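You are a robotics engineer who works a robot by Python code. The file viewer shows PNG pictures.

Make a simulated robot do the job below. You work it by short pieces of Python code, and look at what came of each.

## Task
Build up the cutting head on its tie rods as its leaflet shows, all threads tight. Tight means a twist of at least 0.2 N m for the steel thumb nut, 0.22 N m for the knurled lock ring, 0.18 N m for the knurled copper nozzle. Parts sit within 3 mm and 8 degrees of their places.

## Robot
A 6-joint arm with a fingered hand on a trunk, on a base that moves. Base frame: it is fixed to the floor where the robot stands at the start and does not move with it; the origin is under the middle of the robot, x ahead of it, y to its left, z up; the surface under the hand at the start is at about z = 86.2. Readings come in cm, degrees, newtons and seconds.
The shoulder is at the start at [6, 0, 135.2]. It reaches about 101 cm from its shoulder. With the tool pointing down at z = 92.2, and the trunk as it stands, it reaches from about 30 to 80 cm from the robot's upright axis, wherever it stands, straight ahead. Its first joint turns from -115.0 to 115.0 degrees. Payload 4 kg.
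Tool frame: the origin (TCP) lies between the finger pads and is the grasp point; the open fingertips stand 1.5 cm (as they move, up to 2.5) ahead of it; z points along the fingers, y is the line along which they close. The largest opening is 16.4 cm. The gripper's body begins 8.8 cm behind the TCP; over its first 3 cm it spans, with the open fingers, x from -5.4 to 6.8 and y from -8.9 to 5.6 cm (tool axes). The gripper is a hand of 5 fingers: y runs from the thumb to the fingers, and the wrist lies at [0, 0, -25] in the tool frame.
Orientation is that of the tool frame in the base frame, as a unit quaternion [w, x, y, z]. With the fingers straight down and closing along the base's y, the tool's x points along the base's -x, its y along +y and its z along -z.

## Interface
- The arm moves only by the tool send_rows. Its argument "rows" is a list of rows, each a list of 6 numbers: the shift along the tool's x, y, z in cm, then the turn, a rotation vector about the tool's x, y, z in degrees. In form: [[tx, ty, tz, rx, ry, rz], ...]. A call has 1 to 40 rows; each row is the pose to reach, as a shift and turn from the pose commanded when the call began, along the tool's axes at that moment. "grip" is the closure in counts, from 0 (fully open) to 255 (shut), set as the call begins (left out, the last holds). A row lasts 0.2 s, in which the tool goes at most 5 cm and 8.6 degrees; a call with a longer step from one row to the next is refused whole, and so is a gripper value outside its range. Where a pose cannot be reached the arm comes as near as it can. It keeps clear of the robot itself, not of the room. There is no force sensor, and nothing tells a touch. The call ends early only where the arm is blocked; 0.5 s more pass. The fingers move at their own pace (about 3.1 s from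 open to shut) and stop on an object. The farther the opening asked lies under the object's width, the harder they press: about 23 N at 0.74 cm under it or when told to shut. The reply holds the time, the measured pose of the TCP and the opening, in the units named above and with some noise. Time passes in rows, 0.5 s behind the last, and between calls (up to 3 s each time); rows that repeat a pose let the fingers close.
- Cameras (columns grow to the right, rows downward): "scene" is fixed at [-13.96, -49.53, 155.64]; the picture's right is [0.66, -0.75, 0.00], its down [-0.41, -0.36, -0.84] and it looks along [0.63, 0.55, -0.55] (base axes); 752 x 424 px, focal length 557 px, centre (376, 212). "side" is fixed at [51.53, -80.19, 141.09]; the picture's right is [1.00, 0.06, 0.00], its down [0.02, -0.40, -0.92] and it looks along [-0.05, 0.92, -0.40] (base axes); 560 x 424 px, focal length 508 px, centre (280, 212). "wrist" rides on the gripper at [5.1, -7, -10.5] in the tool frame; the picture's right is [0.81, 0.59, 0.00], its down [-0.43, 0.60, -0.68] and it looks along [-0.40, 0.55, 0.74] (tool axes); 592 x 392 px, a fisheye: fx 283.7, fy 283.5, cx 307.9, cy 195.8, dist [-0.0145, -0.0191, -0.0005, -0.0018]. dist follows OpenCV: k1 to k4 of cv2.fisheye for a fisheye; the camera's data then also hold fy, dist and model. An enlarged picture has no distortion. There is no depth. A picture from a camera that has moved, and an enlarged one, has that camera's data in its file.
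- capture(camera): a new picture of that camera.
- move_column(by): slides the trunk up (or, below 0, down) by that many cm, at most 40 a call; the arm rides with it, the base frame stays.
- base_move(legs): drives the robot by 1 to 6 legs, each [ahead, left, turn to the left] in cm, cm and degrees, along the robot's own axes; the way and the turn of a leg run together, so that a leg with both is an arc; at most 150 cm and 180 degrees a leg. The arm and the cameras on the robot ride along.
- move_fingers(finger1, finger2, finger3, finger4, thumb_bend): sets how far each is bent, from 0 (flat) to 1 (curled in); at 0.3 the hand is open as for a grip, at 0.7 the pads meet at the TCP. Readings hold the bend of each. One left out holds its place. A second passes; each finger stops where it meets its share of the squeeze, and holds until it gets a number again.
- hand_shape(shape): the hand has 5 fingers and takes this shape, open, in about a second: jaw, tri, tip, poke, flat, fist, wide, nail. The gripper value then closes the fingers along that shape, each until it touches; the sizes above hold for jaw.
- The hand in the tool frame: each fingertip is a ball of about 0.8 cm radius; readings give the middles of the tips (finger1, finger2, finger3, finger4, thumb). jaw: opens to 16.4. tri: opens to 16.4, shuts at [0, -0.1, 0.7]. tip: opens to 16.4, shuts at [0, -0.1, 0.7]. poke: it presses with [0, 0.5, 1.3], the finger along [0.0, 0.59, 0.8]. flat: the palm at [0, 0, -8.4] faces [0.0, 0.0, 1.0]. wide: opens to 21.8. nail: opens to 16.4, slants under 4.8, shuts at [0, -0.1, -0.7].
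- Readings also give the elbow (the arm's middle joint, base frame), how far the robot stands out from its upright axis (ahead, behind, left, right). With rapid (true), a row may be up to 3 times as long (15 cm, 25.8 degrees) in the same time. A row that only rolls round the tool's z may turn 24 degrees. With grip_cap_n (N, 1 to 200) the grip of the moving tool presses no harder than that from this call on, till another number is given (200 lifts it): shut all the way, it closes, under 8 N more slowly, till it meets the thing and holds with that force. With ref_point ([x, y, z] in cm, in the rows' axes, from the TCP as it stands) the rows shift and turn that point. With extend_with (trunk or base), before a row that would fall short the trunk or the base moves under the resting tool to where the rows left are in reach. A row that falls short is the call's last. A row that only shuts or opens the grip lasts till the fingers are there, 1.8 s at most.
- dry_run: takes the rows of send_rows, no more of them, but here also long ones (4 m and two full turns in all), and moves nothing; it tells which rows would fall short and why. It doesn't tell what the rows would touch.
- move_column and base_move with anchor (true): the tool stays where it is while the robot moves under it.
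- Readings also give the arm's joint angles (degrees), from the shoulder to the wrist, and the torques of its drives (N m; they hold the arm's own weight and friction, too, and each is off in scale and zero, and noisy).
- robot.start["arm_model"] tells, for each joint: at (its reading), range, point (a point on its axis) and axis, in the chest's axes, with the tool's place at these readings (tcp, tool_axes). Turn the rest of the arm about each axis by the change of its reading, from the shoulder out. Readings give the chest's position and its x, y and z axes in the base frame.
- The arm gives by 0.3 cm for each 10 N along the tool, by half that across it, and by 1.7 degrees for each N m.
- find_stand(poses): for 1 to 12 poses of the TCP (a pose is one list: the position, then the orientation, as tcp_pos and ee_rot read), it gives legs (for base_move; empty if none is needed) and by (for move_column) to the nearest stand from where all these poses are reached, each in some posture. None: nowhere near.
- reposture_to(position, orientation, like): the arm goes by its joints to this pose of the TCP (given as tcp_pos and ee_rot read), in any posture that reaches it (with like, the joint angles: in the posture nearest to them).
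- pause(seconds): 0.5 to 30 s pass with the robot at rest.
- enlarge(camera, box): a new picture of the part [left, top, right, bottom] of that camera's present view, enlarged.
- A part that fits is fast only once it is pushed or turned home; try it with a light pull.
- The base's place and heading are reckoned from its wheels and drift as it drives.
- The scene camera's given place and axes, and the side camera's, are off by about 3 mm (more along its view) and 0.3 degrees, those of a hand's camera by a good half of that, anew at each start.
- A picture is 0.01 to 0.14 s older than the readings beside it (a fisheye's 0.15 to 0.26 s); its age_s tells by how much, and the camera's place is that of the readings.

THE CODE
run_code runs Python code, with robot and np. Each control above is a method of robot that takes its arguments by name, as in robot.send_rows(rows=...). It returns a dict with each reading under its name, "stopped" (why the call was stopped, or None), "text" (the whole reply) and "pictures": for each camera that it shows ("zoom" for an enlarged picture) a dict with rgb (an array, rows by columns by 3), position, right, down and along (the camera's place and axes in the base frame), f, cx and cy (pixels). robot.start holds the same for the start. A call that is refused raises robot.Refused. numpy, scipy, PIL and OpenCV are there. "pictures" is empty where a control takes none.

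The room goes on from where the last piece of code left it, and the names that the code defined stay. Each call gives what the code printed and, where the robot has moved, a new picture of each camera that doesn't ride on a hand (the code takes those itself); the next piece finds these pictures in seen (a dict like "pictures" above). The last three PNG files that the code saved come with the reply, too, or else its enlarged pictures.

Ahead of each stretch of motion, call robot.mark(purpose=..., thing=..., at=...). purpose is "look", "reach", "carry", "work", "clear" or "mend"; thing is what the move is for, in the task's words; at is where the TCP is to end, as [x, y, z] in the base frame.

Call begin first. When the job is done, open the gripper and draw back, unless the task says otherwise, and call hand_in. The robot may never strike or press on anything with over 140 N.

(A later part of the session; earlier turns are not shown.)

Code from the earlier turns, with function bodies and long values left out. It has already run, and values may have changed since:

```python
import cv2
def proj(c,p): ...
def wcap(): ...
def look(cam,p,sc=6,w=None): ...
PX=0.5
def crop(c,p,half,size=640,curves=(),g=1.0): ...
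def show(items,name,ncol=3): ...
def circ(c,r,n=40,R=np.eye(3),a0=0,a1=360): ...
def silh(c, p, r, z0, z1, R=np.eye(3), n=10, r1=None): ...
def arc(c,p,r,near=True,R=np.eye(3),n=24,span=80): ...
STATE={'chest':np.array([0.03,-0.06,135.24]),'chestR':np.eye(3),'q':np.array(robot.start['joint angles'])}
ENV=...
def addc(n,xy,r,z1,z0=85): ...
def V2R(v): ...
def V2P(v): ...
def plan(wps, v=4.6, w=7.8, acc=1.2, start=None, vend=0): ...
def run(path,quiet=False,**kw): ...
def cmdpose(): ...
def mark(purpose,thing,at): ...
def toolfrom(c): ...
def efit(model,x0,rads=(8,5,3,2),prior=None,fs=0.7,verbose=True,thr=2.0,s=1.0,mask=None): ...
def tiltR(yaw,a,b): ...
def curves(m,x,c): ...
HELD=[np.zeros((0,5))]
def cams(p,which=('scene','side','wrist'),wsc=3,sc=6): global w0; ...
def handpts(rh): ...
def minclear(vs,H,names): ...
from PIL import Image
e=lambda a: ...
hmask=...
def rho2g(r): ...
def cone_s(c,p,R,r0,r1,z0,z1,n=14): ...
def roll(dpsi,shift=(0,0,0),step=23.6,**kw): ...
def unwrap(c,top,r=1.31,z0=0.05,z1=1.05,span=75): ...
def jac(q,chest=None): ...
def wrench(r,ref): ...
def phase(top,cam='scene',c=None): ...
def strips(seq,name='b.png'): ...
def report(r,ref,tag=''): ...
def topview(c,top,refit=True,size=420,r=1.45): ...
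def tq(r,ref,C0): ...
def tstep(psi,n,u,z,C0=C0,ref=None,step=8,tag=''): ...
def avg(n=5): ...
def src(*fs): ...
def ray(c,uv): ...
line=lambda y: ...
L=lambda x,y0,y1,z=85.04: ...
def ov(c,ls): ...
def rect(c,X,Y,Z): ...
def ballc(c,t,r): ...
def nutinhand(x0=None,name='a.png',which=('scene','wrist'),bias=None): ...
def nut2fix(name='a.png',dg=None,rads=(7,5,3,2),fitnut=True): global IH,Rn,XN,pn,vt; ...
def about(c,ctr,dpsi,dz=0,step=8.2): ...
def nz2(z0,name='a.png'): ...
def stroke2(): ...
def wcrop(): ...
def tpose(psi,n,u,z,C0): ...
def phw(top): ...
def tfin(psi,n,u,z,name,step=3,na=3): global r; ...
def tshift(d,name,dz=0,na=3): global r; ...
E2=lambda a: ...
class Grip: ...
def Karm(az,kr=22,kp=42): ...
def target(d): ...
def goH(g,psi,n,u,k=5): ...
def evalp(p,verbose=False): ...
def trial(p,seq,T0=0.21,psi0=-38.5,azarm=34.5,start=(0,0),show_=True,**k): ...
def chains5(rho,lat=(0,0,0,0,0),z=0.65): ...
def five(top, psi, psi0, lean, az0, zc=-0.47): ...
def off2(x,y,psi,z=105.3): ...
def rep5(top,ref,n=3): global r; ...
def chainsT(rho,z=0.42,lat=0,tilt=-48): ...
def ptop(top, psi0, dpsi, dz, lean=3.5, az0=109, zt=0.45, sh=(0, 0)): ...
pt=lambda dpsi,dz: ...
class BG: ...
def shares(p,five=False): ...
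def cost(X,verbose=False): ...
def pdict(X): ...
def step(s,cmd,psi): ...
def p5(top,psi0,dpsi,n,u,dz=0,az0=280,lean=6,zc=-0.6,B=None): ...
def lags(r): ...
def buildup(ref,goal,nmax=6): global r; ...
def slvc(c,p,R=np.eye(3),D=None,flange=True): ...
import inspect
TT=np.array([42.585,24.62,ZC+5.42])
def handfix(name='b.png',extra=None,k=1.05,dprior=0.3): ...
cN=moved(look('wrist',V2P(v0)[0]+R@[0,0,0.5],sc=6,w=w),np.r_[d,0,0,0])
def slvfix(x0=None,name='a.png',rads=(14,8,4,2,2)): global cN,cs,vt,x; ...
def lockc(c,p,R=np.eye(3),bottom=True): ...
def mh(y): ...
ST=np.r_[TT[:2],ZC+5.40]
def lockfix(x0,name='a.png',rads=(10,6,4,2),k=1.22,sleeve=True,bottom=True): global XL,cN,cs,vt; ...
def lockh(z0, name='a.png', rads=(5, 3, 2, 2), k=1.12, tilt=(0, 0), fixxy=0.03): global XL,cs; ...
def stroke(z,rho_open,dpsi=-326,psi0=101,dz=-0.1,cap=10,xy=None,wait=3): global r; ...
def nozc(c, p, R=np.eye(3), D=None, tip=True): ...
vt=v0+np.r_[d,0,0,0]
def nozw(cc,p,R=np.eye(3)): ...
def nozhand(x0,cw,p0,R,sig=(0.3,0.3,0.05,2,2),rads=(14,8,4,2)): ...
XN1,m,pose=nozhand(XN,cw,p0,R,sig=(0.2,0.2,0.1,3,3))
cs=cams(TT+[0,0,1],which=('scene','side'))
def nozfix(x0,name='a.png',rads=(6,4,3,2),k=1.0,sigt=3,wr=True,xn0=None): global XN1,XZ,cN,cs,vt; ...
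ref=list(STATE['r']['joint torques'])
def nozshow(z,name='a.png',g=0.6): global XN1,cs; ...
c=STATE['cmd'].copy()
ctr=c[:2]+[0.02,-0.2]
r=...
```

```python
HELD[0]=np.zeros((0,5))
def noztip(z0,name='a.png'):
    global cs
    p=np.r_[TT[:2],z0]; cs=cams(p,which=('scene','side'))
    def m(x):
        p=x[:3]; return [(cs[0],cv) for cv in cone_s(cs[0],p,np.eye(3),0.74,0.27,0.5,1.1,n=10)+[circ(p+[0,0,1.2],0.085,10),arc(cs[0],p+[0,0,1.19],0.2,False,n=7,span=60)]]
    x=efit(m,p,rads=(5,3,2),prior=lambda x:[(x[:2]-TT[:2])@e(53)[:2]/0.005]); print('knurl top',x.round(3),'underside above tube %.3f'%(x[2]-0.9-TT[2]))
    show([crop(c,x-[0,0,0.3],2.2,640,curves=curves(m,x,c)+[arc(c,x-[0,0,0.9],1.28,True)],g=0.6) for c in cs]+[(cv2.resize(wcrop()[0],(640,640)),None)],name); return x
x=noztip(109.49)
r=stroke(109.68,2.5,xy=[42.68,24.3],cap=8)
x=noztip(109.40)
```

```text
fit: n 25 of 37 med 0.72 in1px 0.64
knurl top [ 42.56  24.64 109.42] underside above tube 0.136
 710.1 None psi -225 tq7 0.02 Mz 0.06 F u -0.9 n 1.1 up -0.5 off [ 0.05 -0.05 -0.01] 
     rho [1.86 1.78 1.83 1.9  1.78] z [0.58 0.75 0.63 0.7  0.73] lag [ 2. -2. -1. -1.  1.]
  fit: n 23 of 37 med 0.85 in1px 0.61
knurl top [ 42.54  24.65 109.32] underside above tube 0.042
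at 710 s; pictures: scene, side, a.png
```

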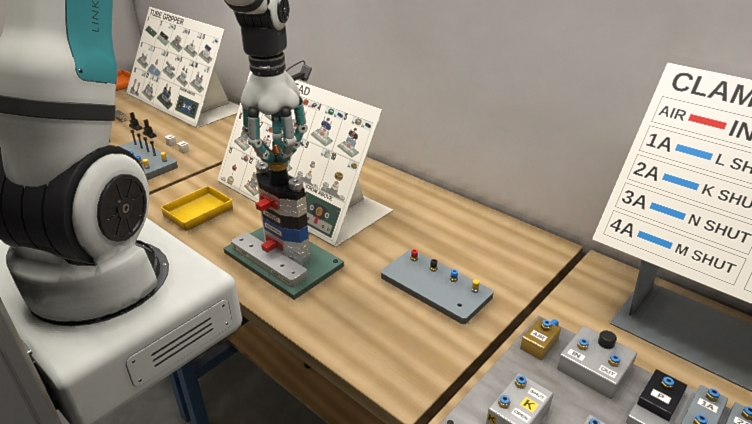

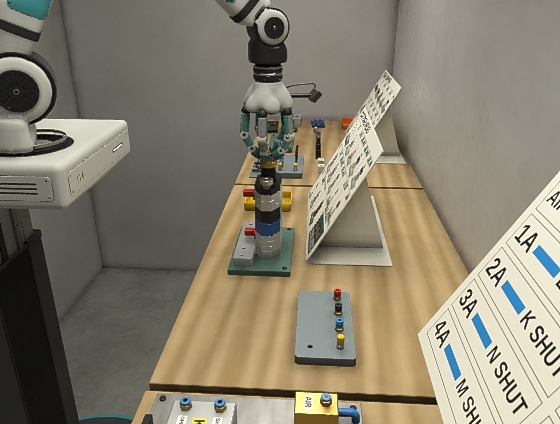

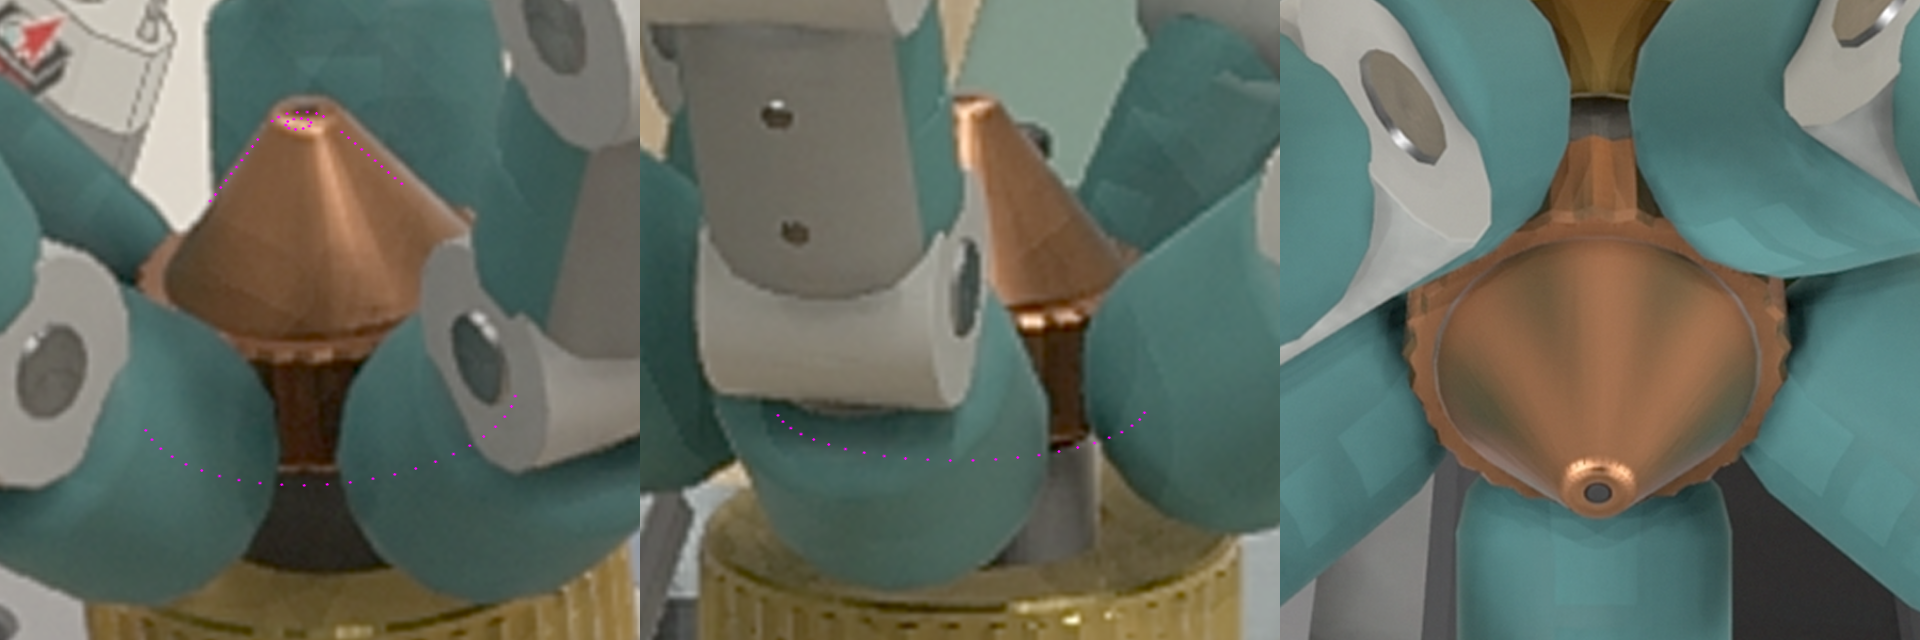

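```python
def noztip(z0,name='a.png'):
    global cs
    p=np.r_[TT[:2],z0]; cs=cams(p,which=('scene','side')); c=cs[0]
    G=cv2.GaussianBlur(c['rgb'].astype(float).sum(2),(0,0),1.0); zs=np.arange(z0-0.15,z0+0.15,0.005); best=[]
    for z in zs:
        uv=proj(c,np.r_[TT[:2],z+1.2]); best.append(cv2.getRectSubPix(G.astype(np.float32),(5,1),(float(uv[0]-PX),float(uv[1]-PX))).mean())
    best=np.array(best); k=int(np.argmax(best)); j=k+int(np.argmin(best[k:k+30])); z=zs[j]; print('knurl top %.3f underside above tube %.3f'%(z,z-0.9-TT[2])); x=np.r_[TT[:2],z]
    show([crop(c,x-[0,0,0.3],2.2,640,curves=[circ(x+[0,0,1.2],0.085,10),arc(c,x-[0,0,0.9],1.28,True)],g=0.6) for c in cs]+[(cv2.resize(wcrop()[0],(640,640)),None)],name); return x
x=noztip(109.38)
r=stroke(109.58,2.5,xy=[42.68,24.32],cap=10)
x=noztip(109.30)
```

```text
knurl top 109.415 underside above tube 0.135
 719.0 None psi -225 tq7 0.00 Mz 0.08 F u 0.5 n 0.9 up -1.1 off [ 0.17  0.08 -0.07] 
     rho [1.77 1.81 1.88 1.83 1.75] z [0.55 0.7  0.69 0.73 0.72] lag [ 1.  1.  1. -1.  0.]
knurl top 109.335 underside above tube 0.055
at 719 s; pictures: scene, side, a.png
```

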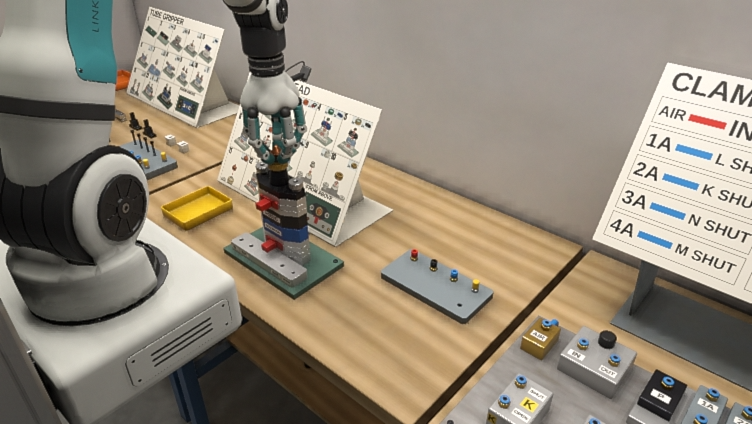

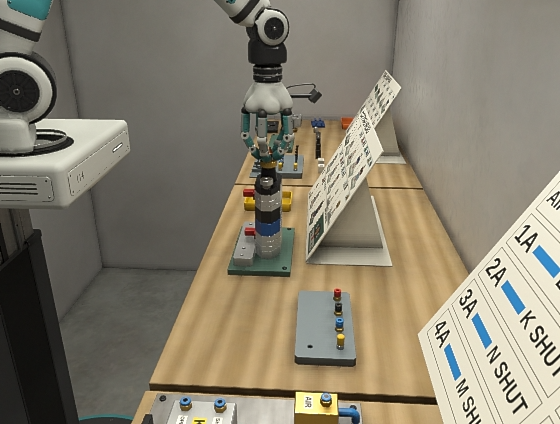

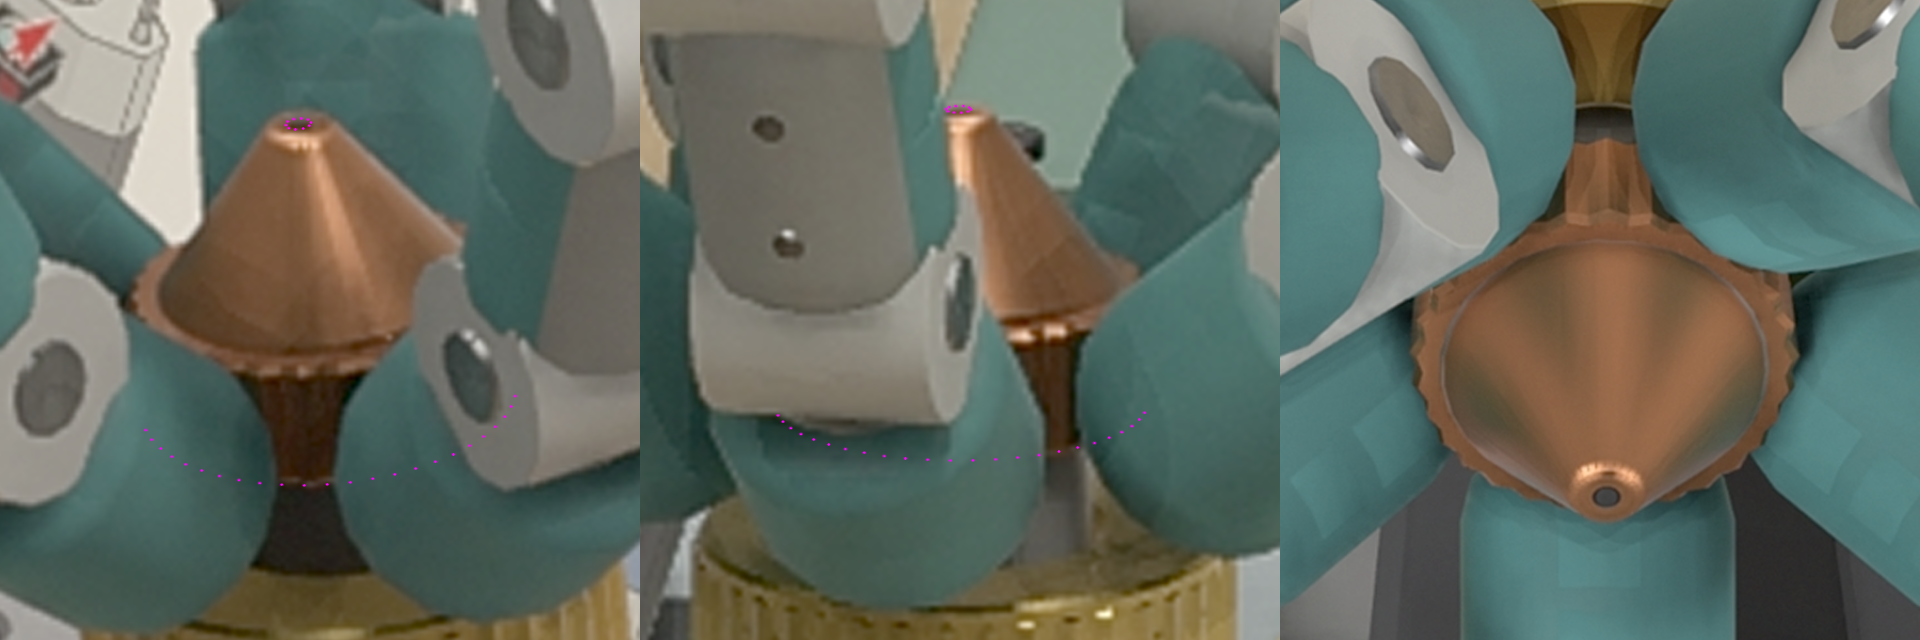

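```python
ref[6]=0.03
r=stroke(109.50,2.5,xy=[42.68,24.32],cap=12,dpsi=-118,dz=-0.03)
while r['joint torques'][6]-ref[6]<0.1 and STATE['cmd'][3]>-160:
    r=roll(-70,shift=(0,0,-0.02),quiet=True); report(r,ref)
if r['joint torques'][6]-ref[6]>=0.1:
    if r['joint torques'][6]-ref[6]<0.22 and STATE['cmd'][3]>-195: r=roll(-35,quiet=True); report(r,ref)
    print(buildup(ref,0.26,nmax=4))
x=noztip(109.25)
```

```text
725.9 None psi -17 tq7 0.04 Mz -0.02 F u 2.0 n -0.2 up 0.4 off [0.11 0.02 0.03] 
     rho [1.93 1.82 1.88 1.74 1.76] z [0.57 0.56 0.6  0.65 0.66] lag [-0.  0.  5.  5.  1.]
 726.9 None psi -87 tq7 0.00 Mz 0.01 F u 4.3 n -2.3 up -0.2 off [0.06 0.01 0.03] 
     rho [1.83 1.83 1.82 1.74 1.76] z [0.55 0.66 0.6  0.65 0.66] lag [-3. -2.  1.  5.  1.]
 728.0 None psi -157 tq7 0.22 Mz -0.19 F u 1.0 n -2.2 up -0.4 off [-0.01  0.1  -0.16] 
     rho [1.85 1.89 1.92 1.71 1.76] z [0.47 0.62 0.61 0.65 0.66] lag [18. 12. 16. 18.  1.]
 728.9 None psi -192 tq7 0.53 Mz -0.51 F u -0.9 n -2.7 up -1.0 off [ 0.03  0.13 -0.15] 
     rho [1.81 1.79 1.92 1.77 1.76] z [0.48 0.62 0.61 0.64 0.66] lag [ 7. 18. 16.  2.  1.]
 729.4 None psi -192 tq7 0.48 Mz -0.46 F u -0.5 n -2.2 up -1.4 off [ 0.03  0.12 -0.16] 
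     rho [1.81 1.79 1.92 1.87 1.76] z [0.48 0.62 0.61 0.71 0.66] lag [ 7. 18. 16.  1.  1.]
[0.5  0.45]
knurl top 109.400 underside above tube 0.120
at 729 s; pictures: scene, side, a.png
```

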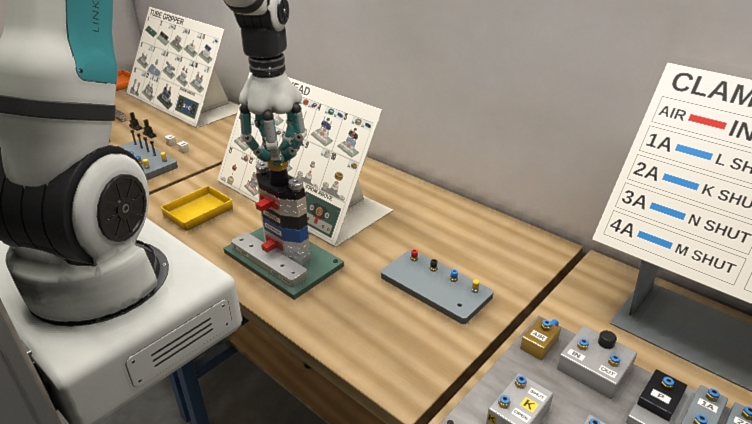

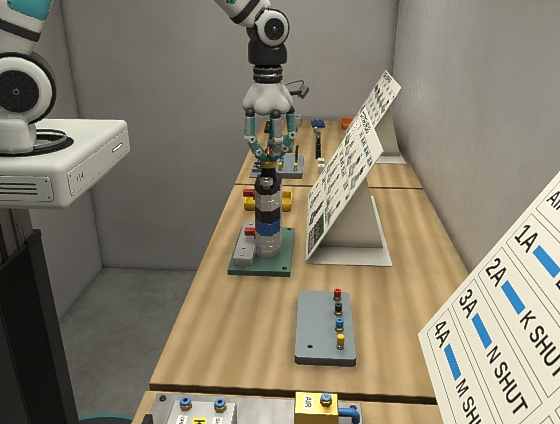

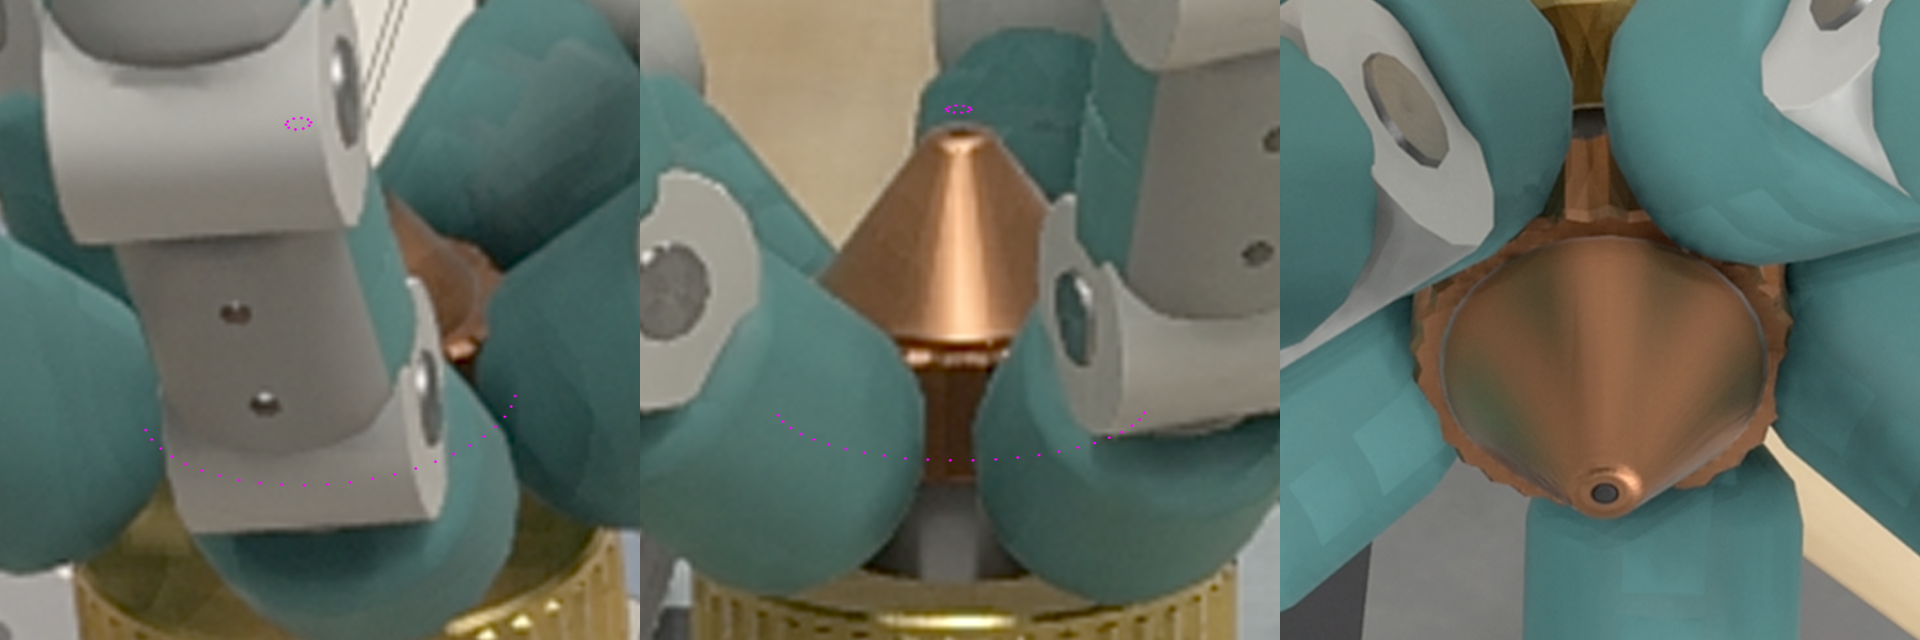

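```python
c=STATE['cmd'].copy()
mark('clear','knurled copper nozzle',[42.6,24.6,113.5])
r=run([c]*2,grip=rho2g(2.6),grip_cap_n=200); report(r,ref)
print(cmdpose()-STATE['cmd'])
FIT={'yellow':np.array([57.28,-11.25,86.62]),'blue':np.array([57.33,-6.42,86.62]),'black':np.array([57.38,-1.6,86.62]),'red':np.array([57.42,3.21,86.62])}
items=[]
for cam in ('scene','side'):
    for n,p in FIT.items(): items.append(crop(look(cam,p+[0,0,1.1],sc=6),p+[0,0,1.1],1.7,450,g=0.7))
show(items,'a.png',ncol=4)
HOLE={'blue':np.array([37.45,32.65,88.34]),'red':np.array([37.42,29.5,88.34]),'black':np.array([37.33,19.9,88.34]),'yellow':np.array([37.3,16.7,88.34])}
items=[]
for cam in ('scene','side'):
    for p in (np.array([37.4,31,88.3]),np.array([37.4,18.3,88.3])): items.append(crop(look(cam,p,sc=6),p,4,700,g=0.8,curves=[circ(h,0.45,20) for h in HOLE.values()]))
show(items,'b.png',ncol=2)
```

```text
t 731.0 stopped None | meas [  42.67   24.27  109.43 -192.17   -0.24    0.09] off [-0.01 -0.05  0.   -0.17 -0.24  0.09] | w 3.64 bend [0.61, 0.61, 0.61, 0.61, 0.61]
   q [-25.1, 15.2, 0.0, 117.5, 0.3, 47.3, 127.1] tq [0.07, -16.06, 0.02, -5.23, 0.23, -0.05, -0.06]
 731.0 None psi -192 tq7 -0.06 Mz 0.08 F u 0.0 n -0.4 up -0.8 off [-0.01 -0.05  0.  ] 
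     rho [2.53 2.59 2.69 2.62 2.59] z [0.6  0.68 0.67 0.65 0.73] lag [-1.  0.  0.  1. -0.]
[ 0.01  0.03  0.01 -0.    0.   -0.01]
at 731 s; pictures: scene, side, a.png, b.png
```

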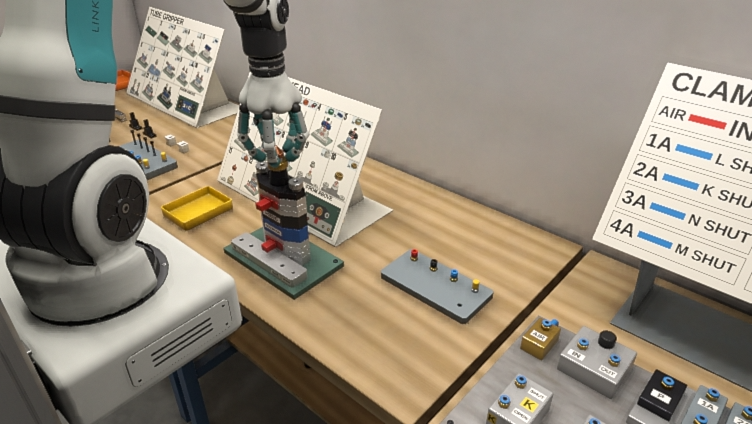

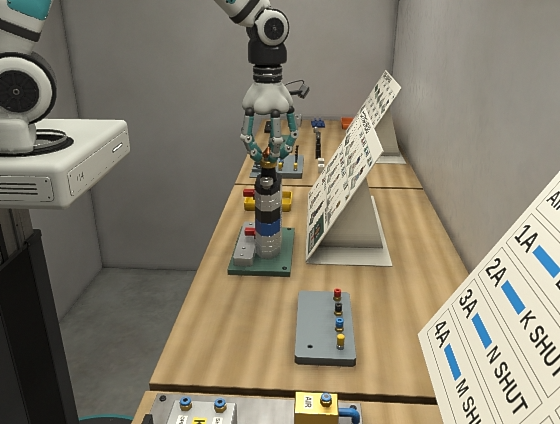

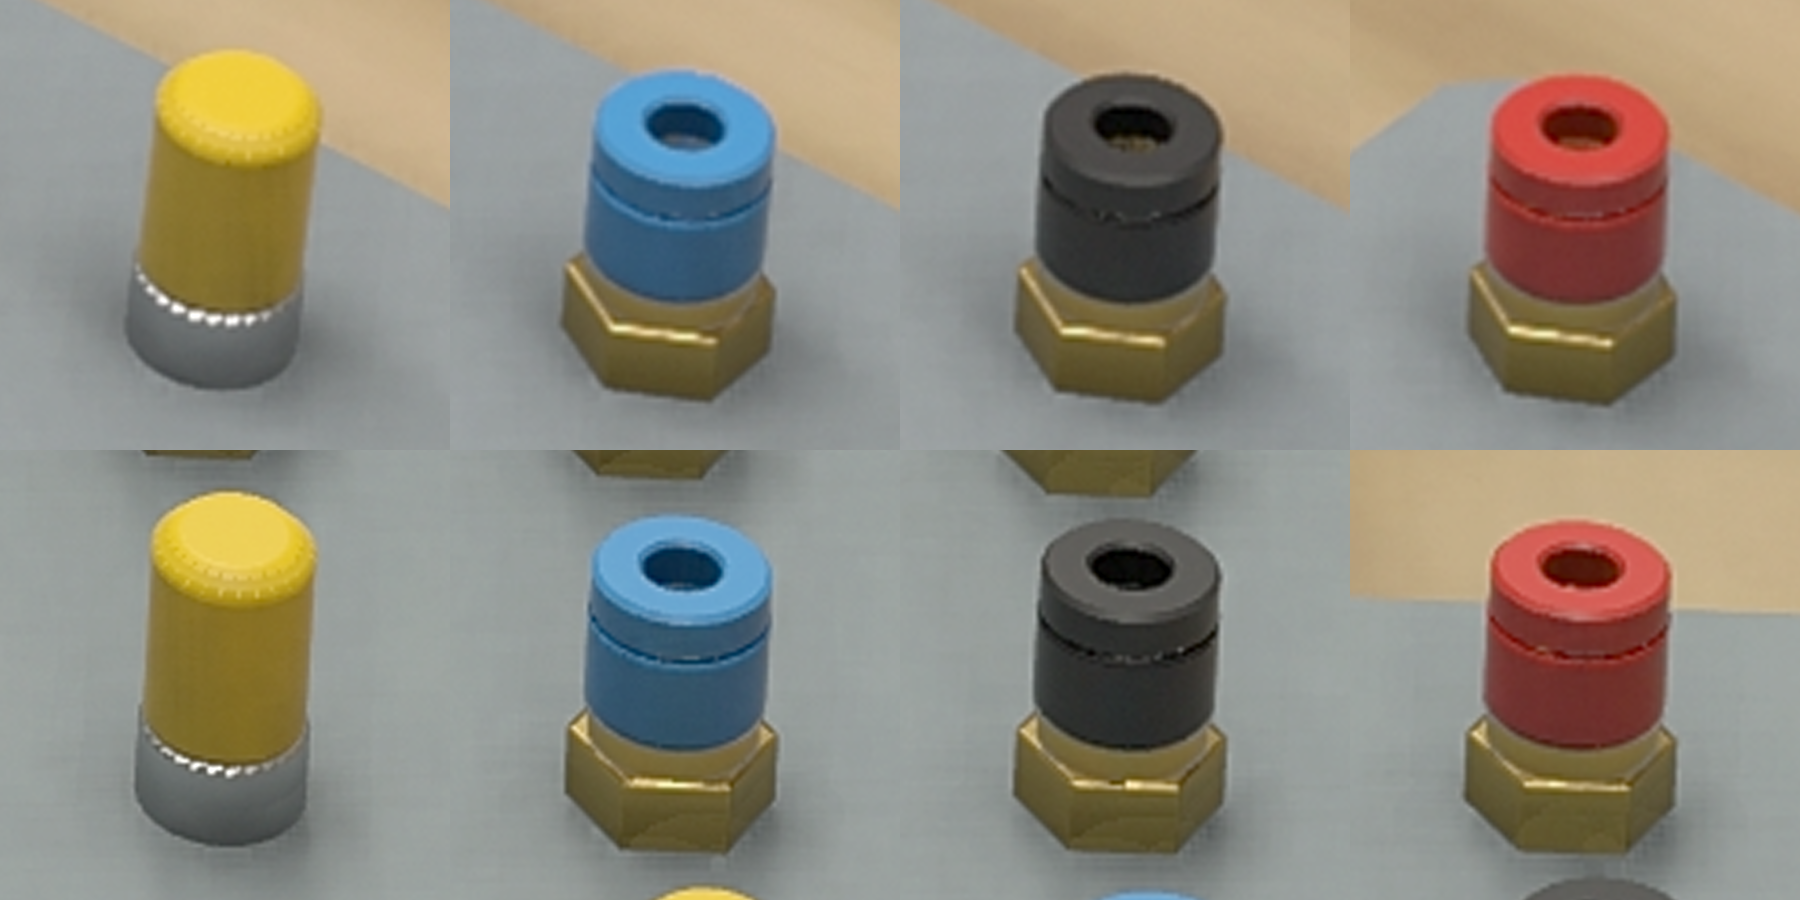

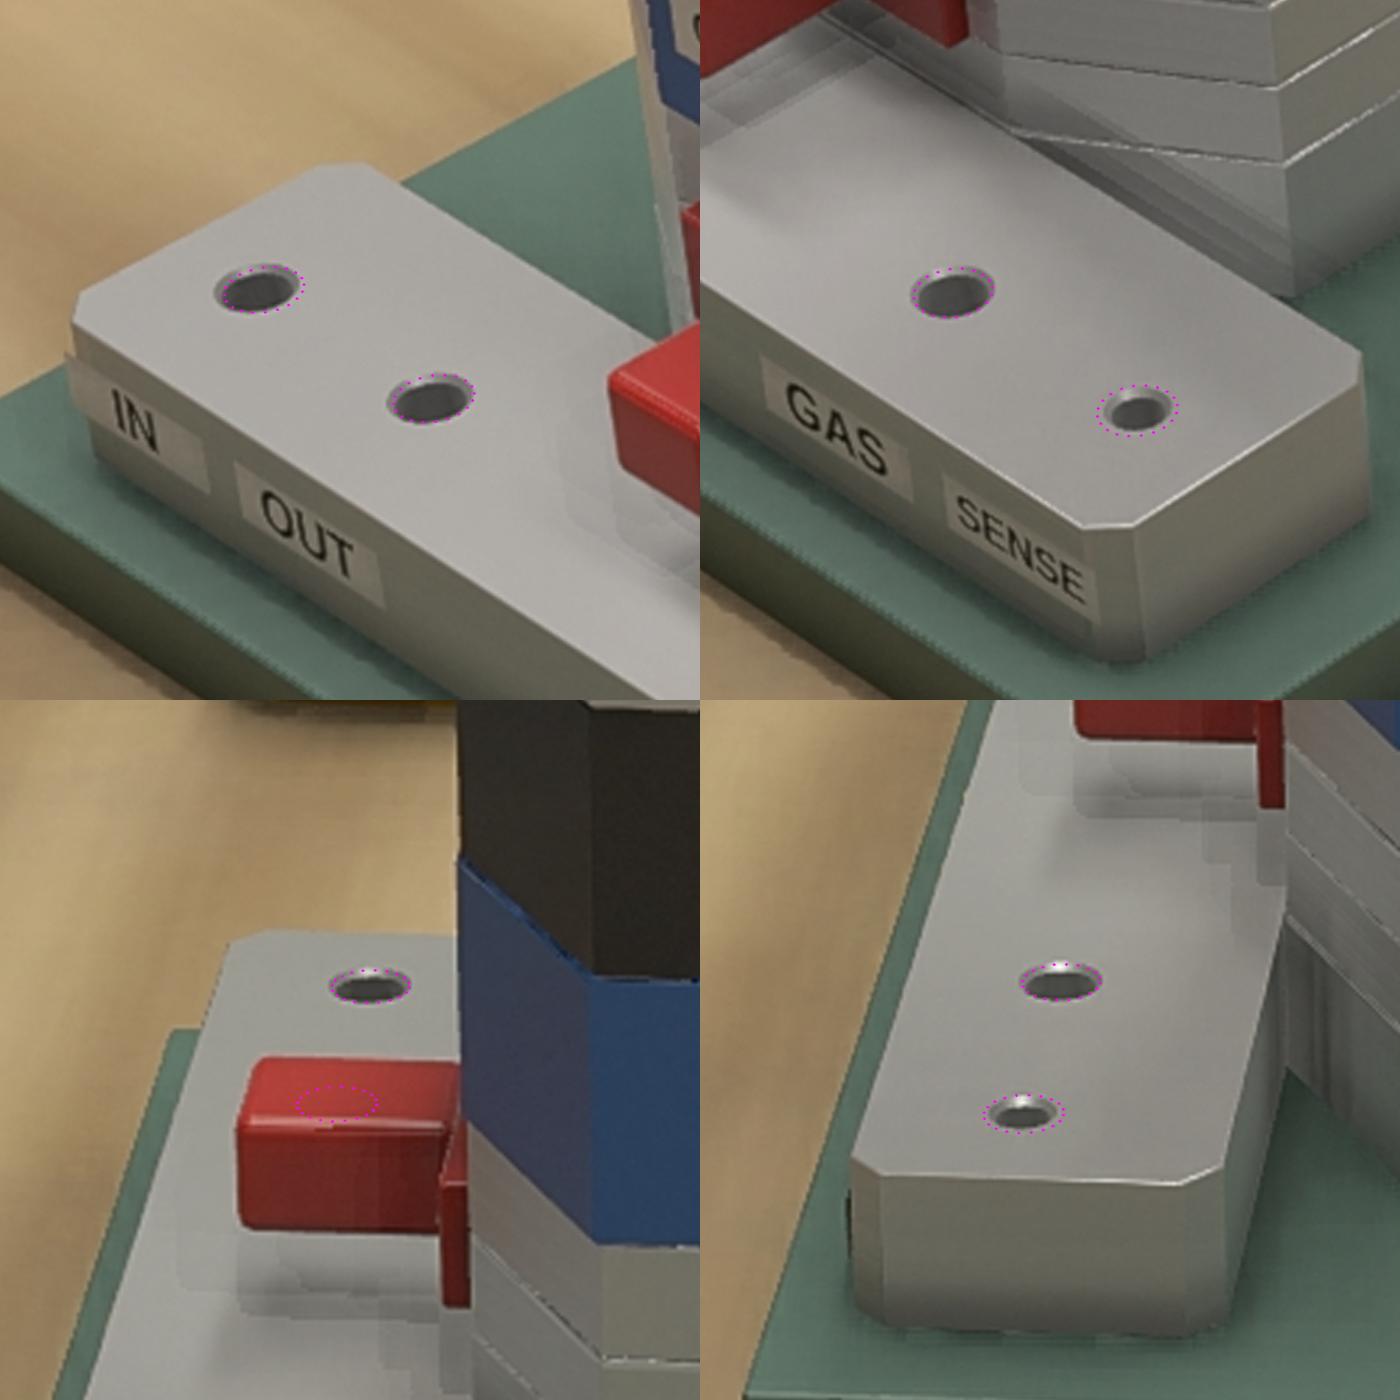

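```python
for n in HOLE:
    p=HOLE[n]; cs=[look(k,p,sc=6) for k in (('scene',) if n=='red' else ('scene','side'))]
    def m(x): return [(c,cv) for c in cs for cv in [circ(x[:3],x[3],36),arc(c,x[:3]-[0,0,0.1],x[3]-0.1,False,span=60,n=12)]]
    x=efit(m,np.r_[p,0.39 if n=='yellow' else 0.48],rads=(4,3,2),prior=lambda x:[(x[2]-88.34)/(0.003 if n=='red' else 0.05)]); print(n,x.round(3)); HOLE[n]=x[:3].copy()
def fitc(c,p,R=np.eye(3),kind='blue'):
    # p: centre of the top face
    p=np.asarray(p,float); ax=R[:,2]
    if kind=='yellow': return silh(c,p,0.62,-1.6,-0.3,R)+[arc(c,p-ax*0.06,0.54,False,R),arc(c,p-ax*1.72,0.63,True,R)]
    return silh(c,p,0.675,-1.15,-0.1,R)+[arc(c,p,0.65,False,R),circ(p,0.32,24,R),arc(c,p-ax*1.22,0.675,True,R),arc(c,p-ax*0.38,0.675,True,R)]
items=[];FT={}
for n,p in FIT.items():
    cs=[look(k,p+[0,0,1.1],sc=6) for k in ('scene','side')]
    def m(x): return [(c,cv) for c in cs for cv in fitc(c,x,kind=n)]
    x=efit(m,p+[0,0,2.31 if n=='yellow' else 2.06],rads=(4,3,2)); FT[n]=x; print(n,x.round(3))
    items+=[crop(c,p+[0,0,1.1],1.7,450,g=0.7,curves=curves(m,x,c)) for c in cs]
show(items,'a.png',ncol=4)
z=robot.enlarge(camera='scene',box=[285,190,355,240])['pictures']['zoom']; Image.fromarray(z['rgb']).resize((1300,int(1300*z['rgb'].shape[0]/z['rgb'].shape[1])),Image.BICUBIC).save('b.png')
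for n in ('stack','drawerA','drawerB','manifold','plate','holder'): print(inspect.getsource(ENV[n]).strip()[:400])
```

```text
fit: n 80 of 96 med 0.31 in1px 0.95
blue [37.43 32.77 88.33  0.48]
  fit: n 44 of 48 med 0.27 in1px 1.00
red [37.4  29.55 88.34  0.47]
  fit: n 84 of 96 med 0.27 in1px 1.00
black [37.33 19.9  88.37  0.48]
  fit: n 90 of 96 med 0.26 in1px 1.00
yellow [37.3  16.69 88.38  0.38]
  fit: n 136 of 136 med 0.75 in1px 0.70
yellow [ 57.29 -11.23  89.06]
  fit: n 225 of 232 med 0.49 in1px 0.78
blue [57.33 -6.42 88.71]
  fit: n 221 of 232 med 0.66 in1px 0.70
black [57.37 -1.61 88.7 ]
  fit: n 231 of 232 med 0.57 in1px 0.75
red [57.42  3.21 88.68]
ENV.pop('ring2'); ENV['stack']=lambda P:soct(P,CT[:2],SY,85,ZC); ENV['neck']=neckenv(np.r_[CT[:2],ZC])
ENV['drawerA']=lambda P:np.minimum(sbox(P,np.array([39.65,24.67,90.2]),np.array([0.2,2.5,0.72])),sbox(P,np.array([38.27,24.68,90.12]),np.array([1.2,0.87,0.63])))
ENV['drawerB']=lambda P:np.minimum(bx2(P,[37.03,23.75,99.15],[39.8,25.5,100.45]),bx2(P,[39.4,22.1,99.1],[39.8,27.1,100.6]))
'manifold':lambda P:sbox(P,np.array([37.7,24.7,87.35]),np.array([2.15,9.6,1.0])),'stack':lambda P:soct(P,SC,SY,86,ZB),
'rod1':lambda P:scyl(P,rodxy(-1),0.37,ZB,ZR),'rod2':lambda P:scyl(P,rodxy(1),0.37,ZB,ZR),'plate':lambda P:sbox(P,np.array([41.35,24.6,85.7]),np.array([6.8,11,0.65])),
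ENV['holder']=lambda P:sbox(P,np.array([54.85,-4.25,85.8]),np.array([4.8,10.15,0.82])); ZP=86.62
at 731 s; pictures: a.png, b.png
```

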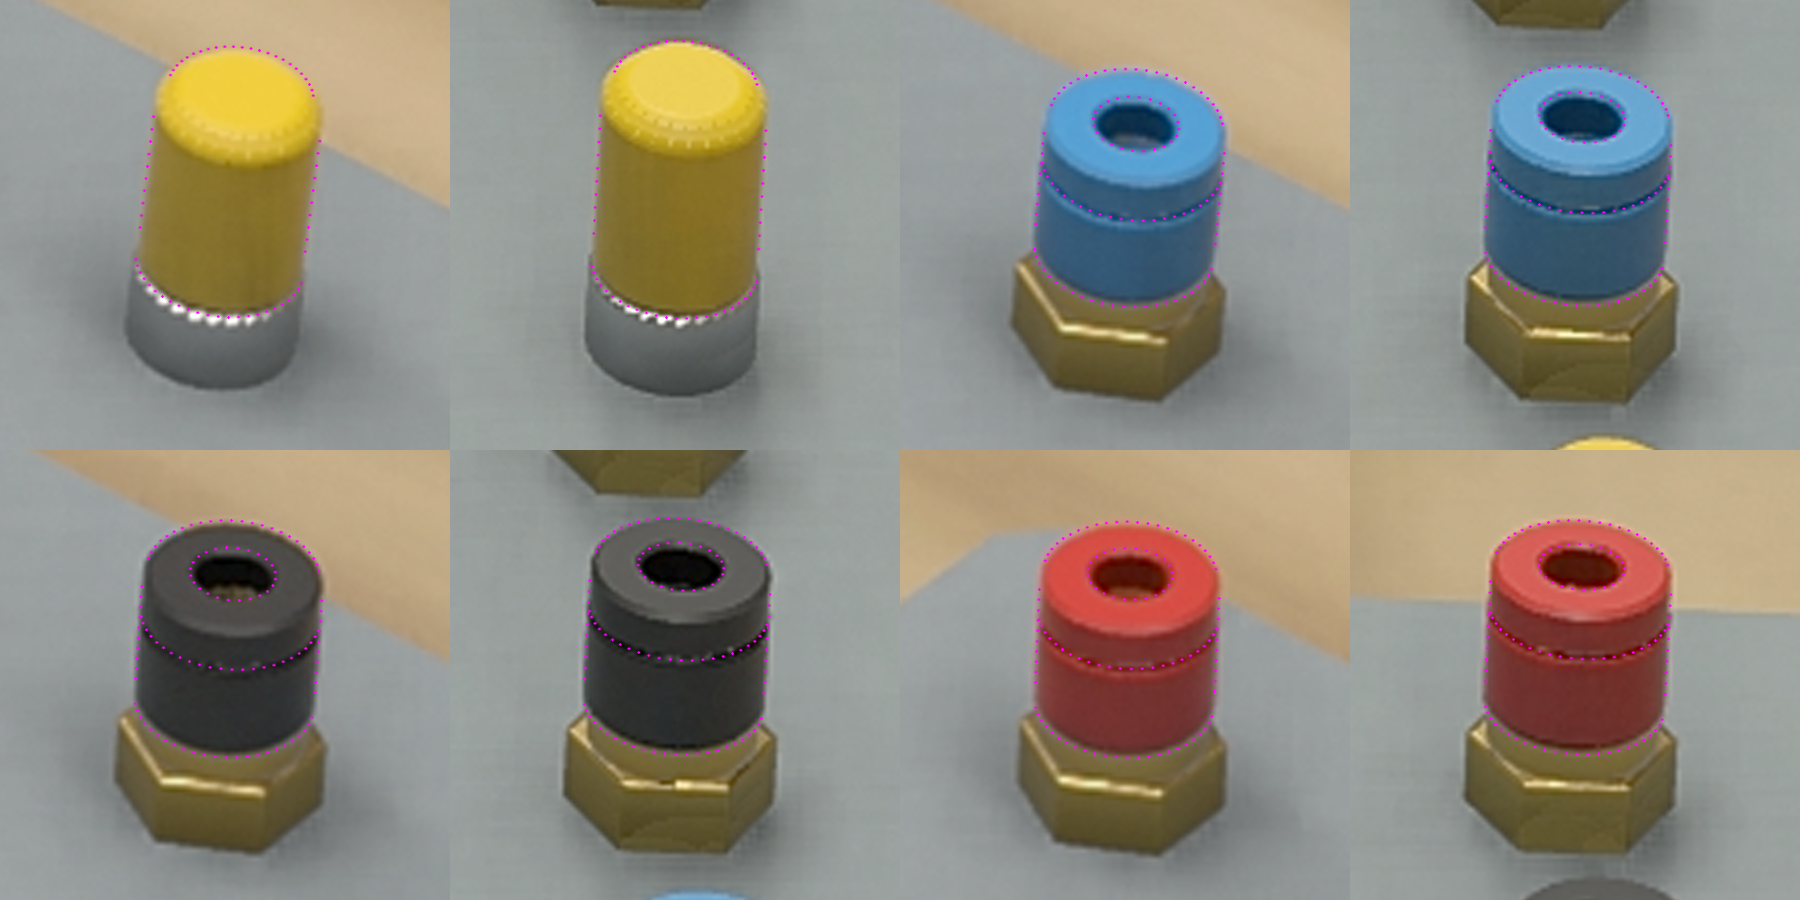

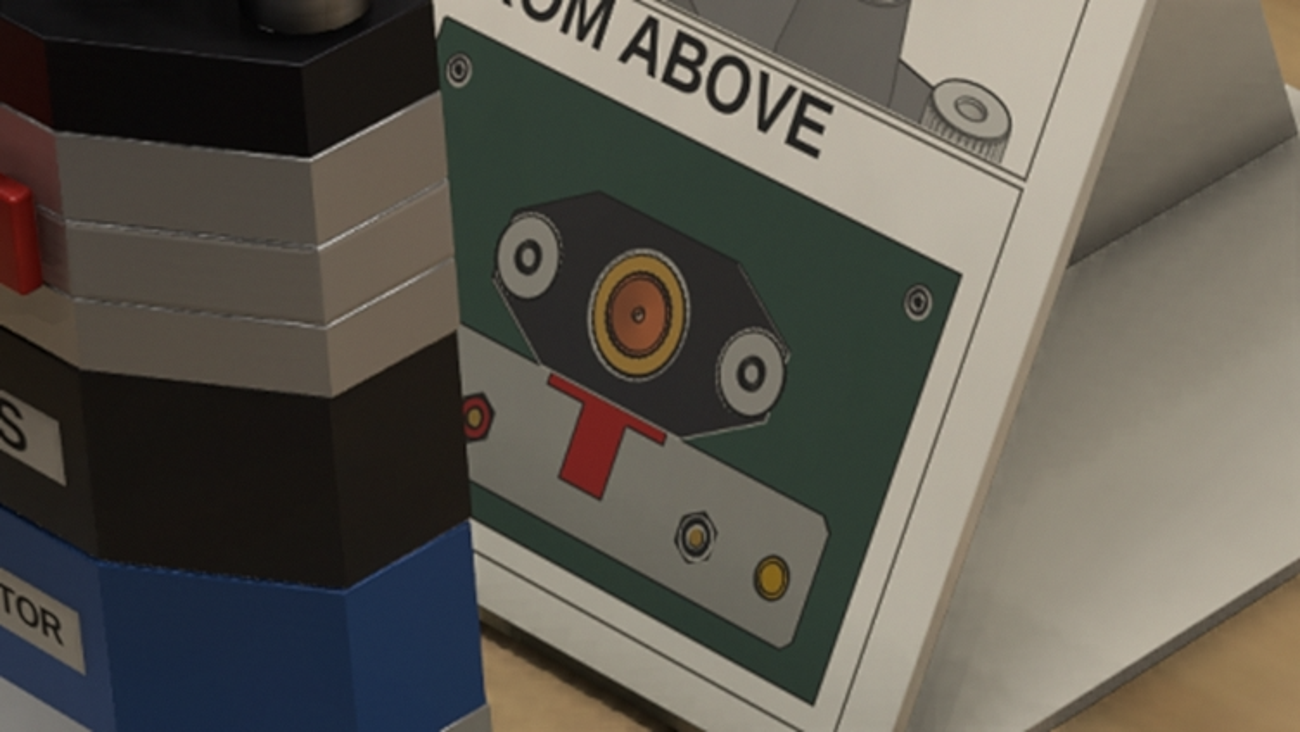

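```python
addc('nozzleT',[42.585,24.62],1.3,110.45,108.3)
for k in ('rod1','rod2'): ENV.pop(k,None)
for n in HOLE: HOLE[n][2]=88.35
def fpose(seat,psi,lean,az,h=1.42):
    a=np.radians(az-psi); v=np.r_[0,0,0,psi,lean*np.cos(a),lean*np.sin(a)]; v[:3]=np.array(seat)+[0,0,h]-V2R(v)@[0,0,0.68]; return v
HELD[0]=np.zeros((0,5))
Hs={rho:handpts(chains5(rho)) for rho in (1.25,1.9)}
obs=['stack','drawerA','drawerB','nutA','nutB','neck','lockring','nozzleT']
for n in HOLE:
    print(n)
    for lean in (10,14,18,21,24,27):
        res=[]
        for az in range(90,271,10):
            for rel in range(0,360,12):
                psi=az-rel; v=fpose(HOLE[n],psi,lean,az)
                res.append((minclear([v],Hs[1.9],obs),az,rel))
        res.sort(key=lambda t:-t[0][0]); print('  lean',lean,res[:3])
```

```text
blue
  lean 10 [((0.74, 'drawerB', 'palm'), 140, 348), ((0.58, 'stack', 'palm'), 120, 252), ((0.57, 'stack', 'palm'), 130, 264)]
  lean 14 [((1.21, 'stack', 'f2'), 130, 264), ((1.16, 'drawerB', 'palm'), 130, 336), ((1.06, 'stack', 'f3'), 120, 252)]
  lean 18 [((1.42, 'stack', 'f4'), 120, 180), ((1.42, 'stack', 'f3'), 120, 252), ((1.42, 'stack', 'f2'), 120, 324)]
  lean 21 [((1.61, 'stack', 'f3'), 120, 180), ((1.61, 'stack', 'f2'), 120, 252), ((1.61, 'stack', 'f1'), 120, 324)]
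  lean 24 [((1.8, 'stack', 'f4'), 150, 204), ((1.8, 'stack', 'f3'), 150, 276), ((1.8, 'stack', 'f2'), 150, 348)]
  lean 27 [((2.04, 'stack', 'f3'), 150, 204), ((2.04, 'stack', 'f2'), 150, 276), ((2.04, 'stack', 'f1'), 150, 348)]
red
  lean 10 [((-0.87, 'stack', 'palm'), 150, 264), ((-0.89, 'stack', 'palm'), 160, 276), ((-0.99, 'stack', 'palm'), 140, 252)]
  lean 14 [((-0.48, 'stack', 'palm'), 150, 192), ((-0.49, 'drawerB', 'palm'), 150, 264), ((-0.54, 'stack', 'palm'), 150, 336)]
  lean 18 [((-0.15, 'stack', 'f3'), 150, 192), ((-0.17, 'drawerB', 'palm'), 150, 264), ((-0.24, 'stack', 'f4'), 140, 180)]
  lean 21 [((0.01, 'stack', 'f4'), 140, 180), ((0.01, 'stack', 'f3'), 140, 252), ((0.01, 'stack', 'f2'), 140, 324)]
  lean 24 [((0.29, 'stack', 'f3'), 150, 192), ((0.29, 'stack', 'f2'), 150, 264), ((0.29, 'drawerB', 'palm'), 150, 336)]
  lean 27 [((0.6, 'stack', 'f3'), 150, 192), ((0.6, 'stack', 'f2'), 150, 264), ((0.6, 'stack', 'f1'), 150, 336)]
black
  lean 10 [((-0.94, 'stack', 'palm'), 210, 276), ((-1.04, 'stack', 'f3'), 200, 264), ((-1.05, 'stack', 'palm'), 220, 288)]
  lean 14 [((-0.5, 'stack', 'f2'), 220, 288), ((-0.52, 'stack', 'palm'), 220, 0), ((-0.56, 'stack', 'f3'), 210, 276)]
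  lean 18 [((-0.18, 'stack', 'f1'), 220, 0), ((-0.18, 'stack', 'f2'), 220, 288), ((-0.22, 'stack', 'palm'), 220, 216)]
  lean 21 [((0.06, 'stack', 'f1'), 220, 0), ((0.06, 'stack', 'f3'), 220, 216), ((0.06, 'stack', 'f2'), 220, 288)]
  lean 24 [((0.31, 'stack', 'f1'), 220, 0), ((0.31, 'stack', 'f3'), 220, 216), ((0.31, 'stack', 'f2'), 220, 288)]
  lean 27 [((0.57, 'stack', 'f1'), 220, 0), ((0.57, 'stack', 'f3'), 220, 216), ((0.57, 'stack', 'f2'), 220, 288)]
yellow
  lean 10 [((0.59, 'stack', 'f4'), 220, 192), ((0.52, 'stack', 'palm'), 240, 288), ((0.51, 'stack', 'palm'), 230, 276)]
  lean 14 [((1.07, 'stack', 'f4'), 230, 204), ((1.07, 'stack', 'f3'), 230, 276), ((1.05, 'stack', 'f2'), 240, 288)]
  lean 18 [((1.33, 'stack', 'f2'), 240, 0), ((1.33, 'stack', 'f4'), 240, 216), ((1.33, 'stack', 'f3'), 240, 288)]
  lean 21 [((1.49, 'stack', 'f3'), 210, 192), ((1.49, 'stack', 'f2'), 210, 264), ((1.49, 'stack', 'f1'), 210, 336)]
  lean 24 [((1.77, 'stack', 'f4'), 210, 192), ((1.77, 'stack', 'f3'), 210, 264), ((1.77, 'stack', 'f2'), 210, 336)]
  lean 27 [((2.02, 'stack', 'f4'), 220, 204), ((2.02, 'stack', 'f3'), 220, 276), ((2.02, 'stack', 'f2'), 220, 348)]
at 731 s; pictures: none, as the robot has not moved
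```

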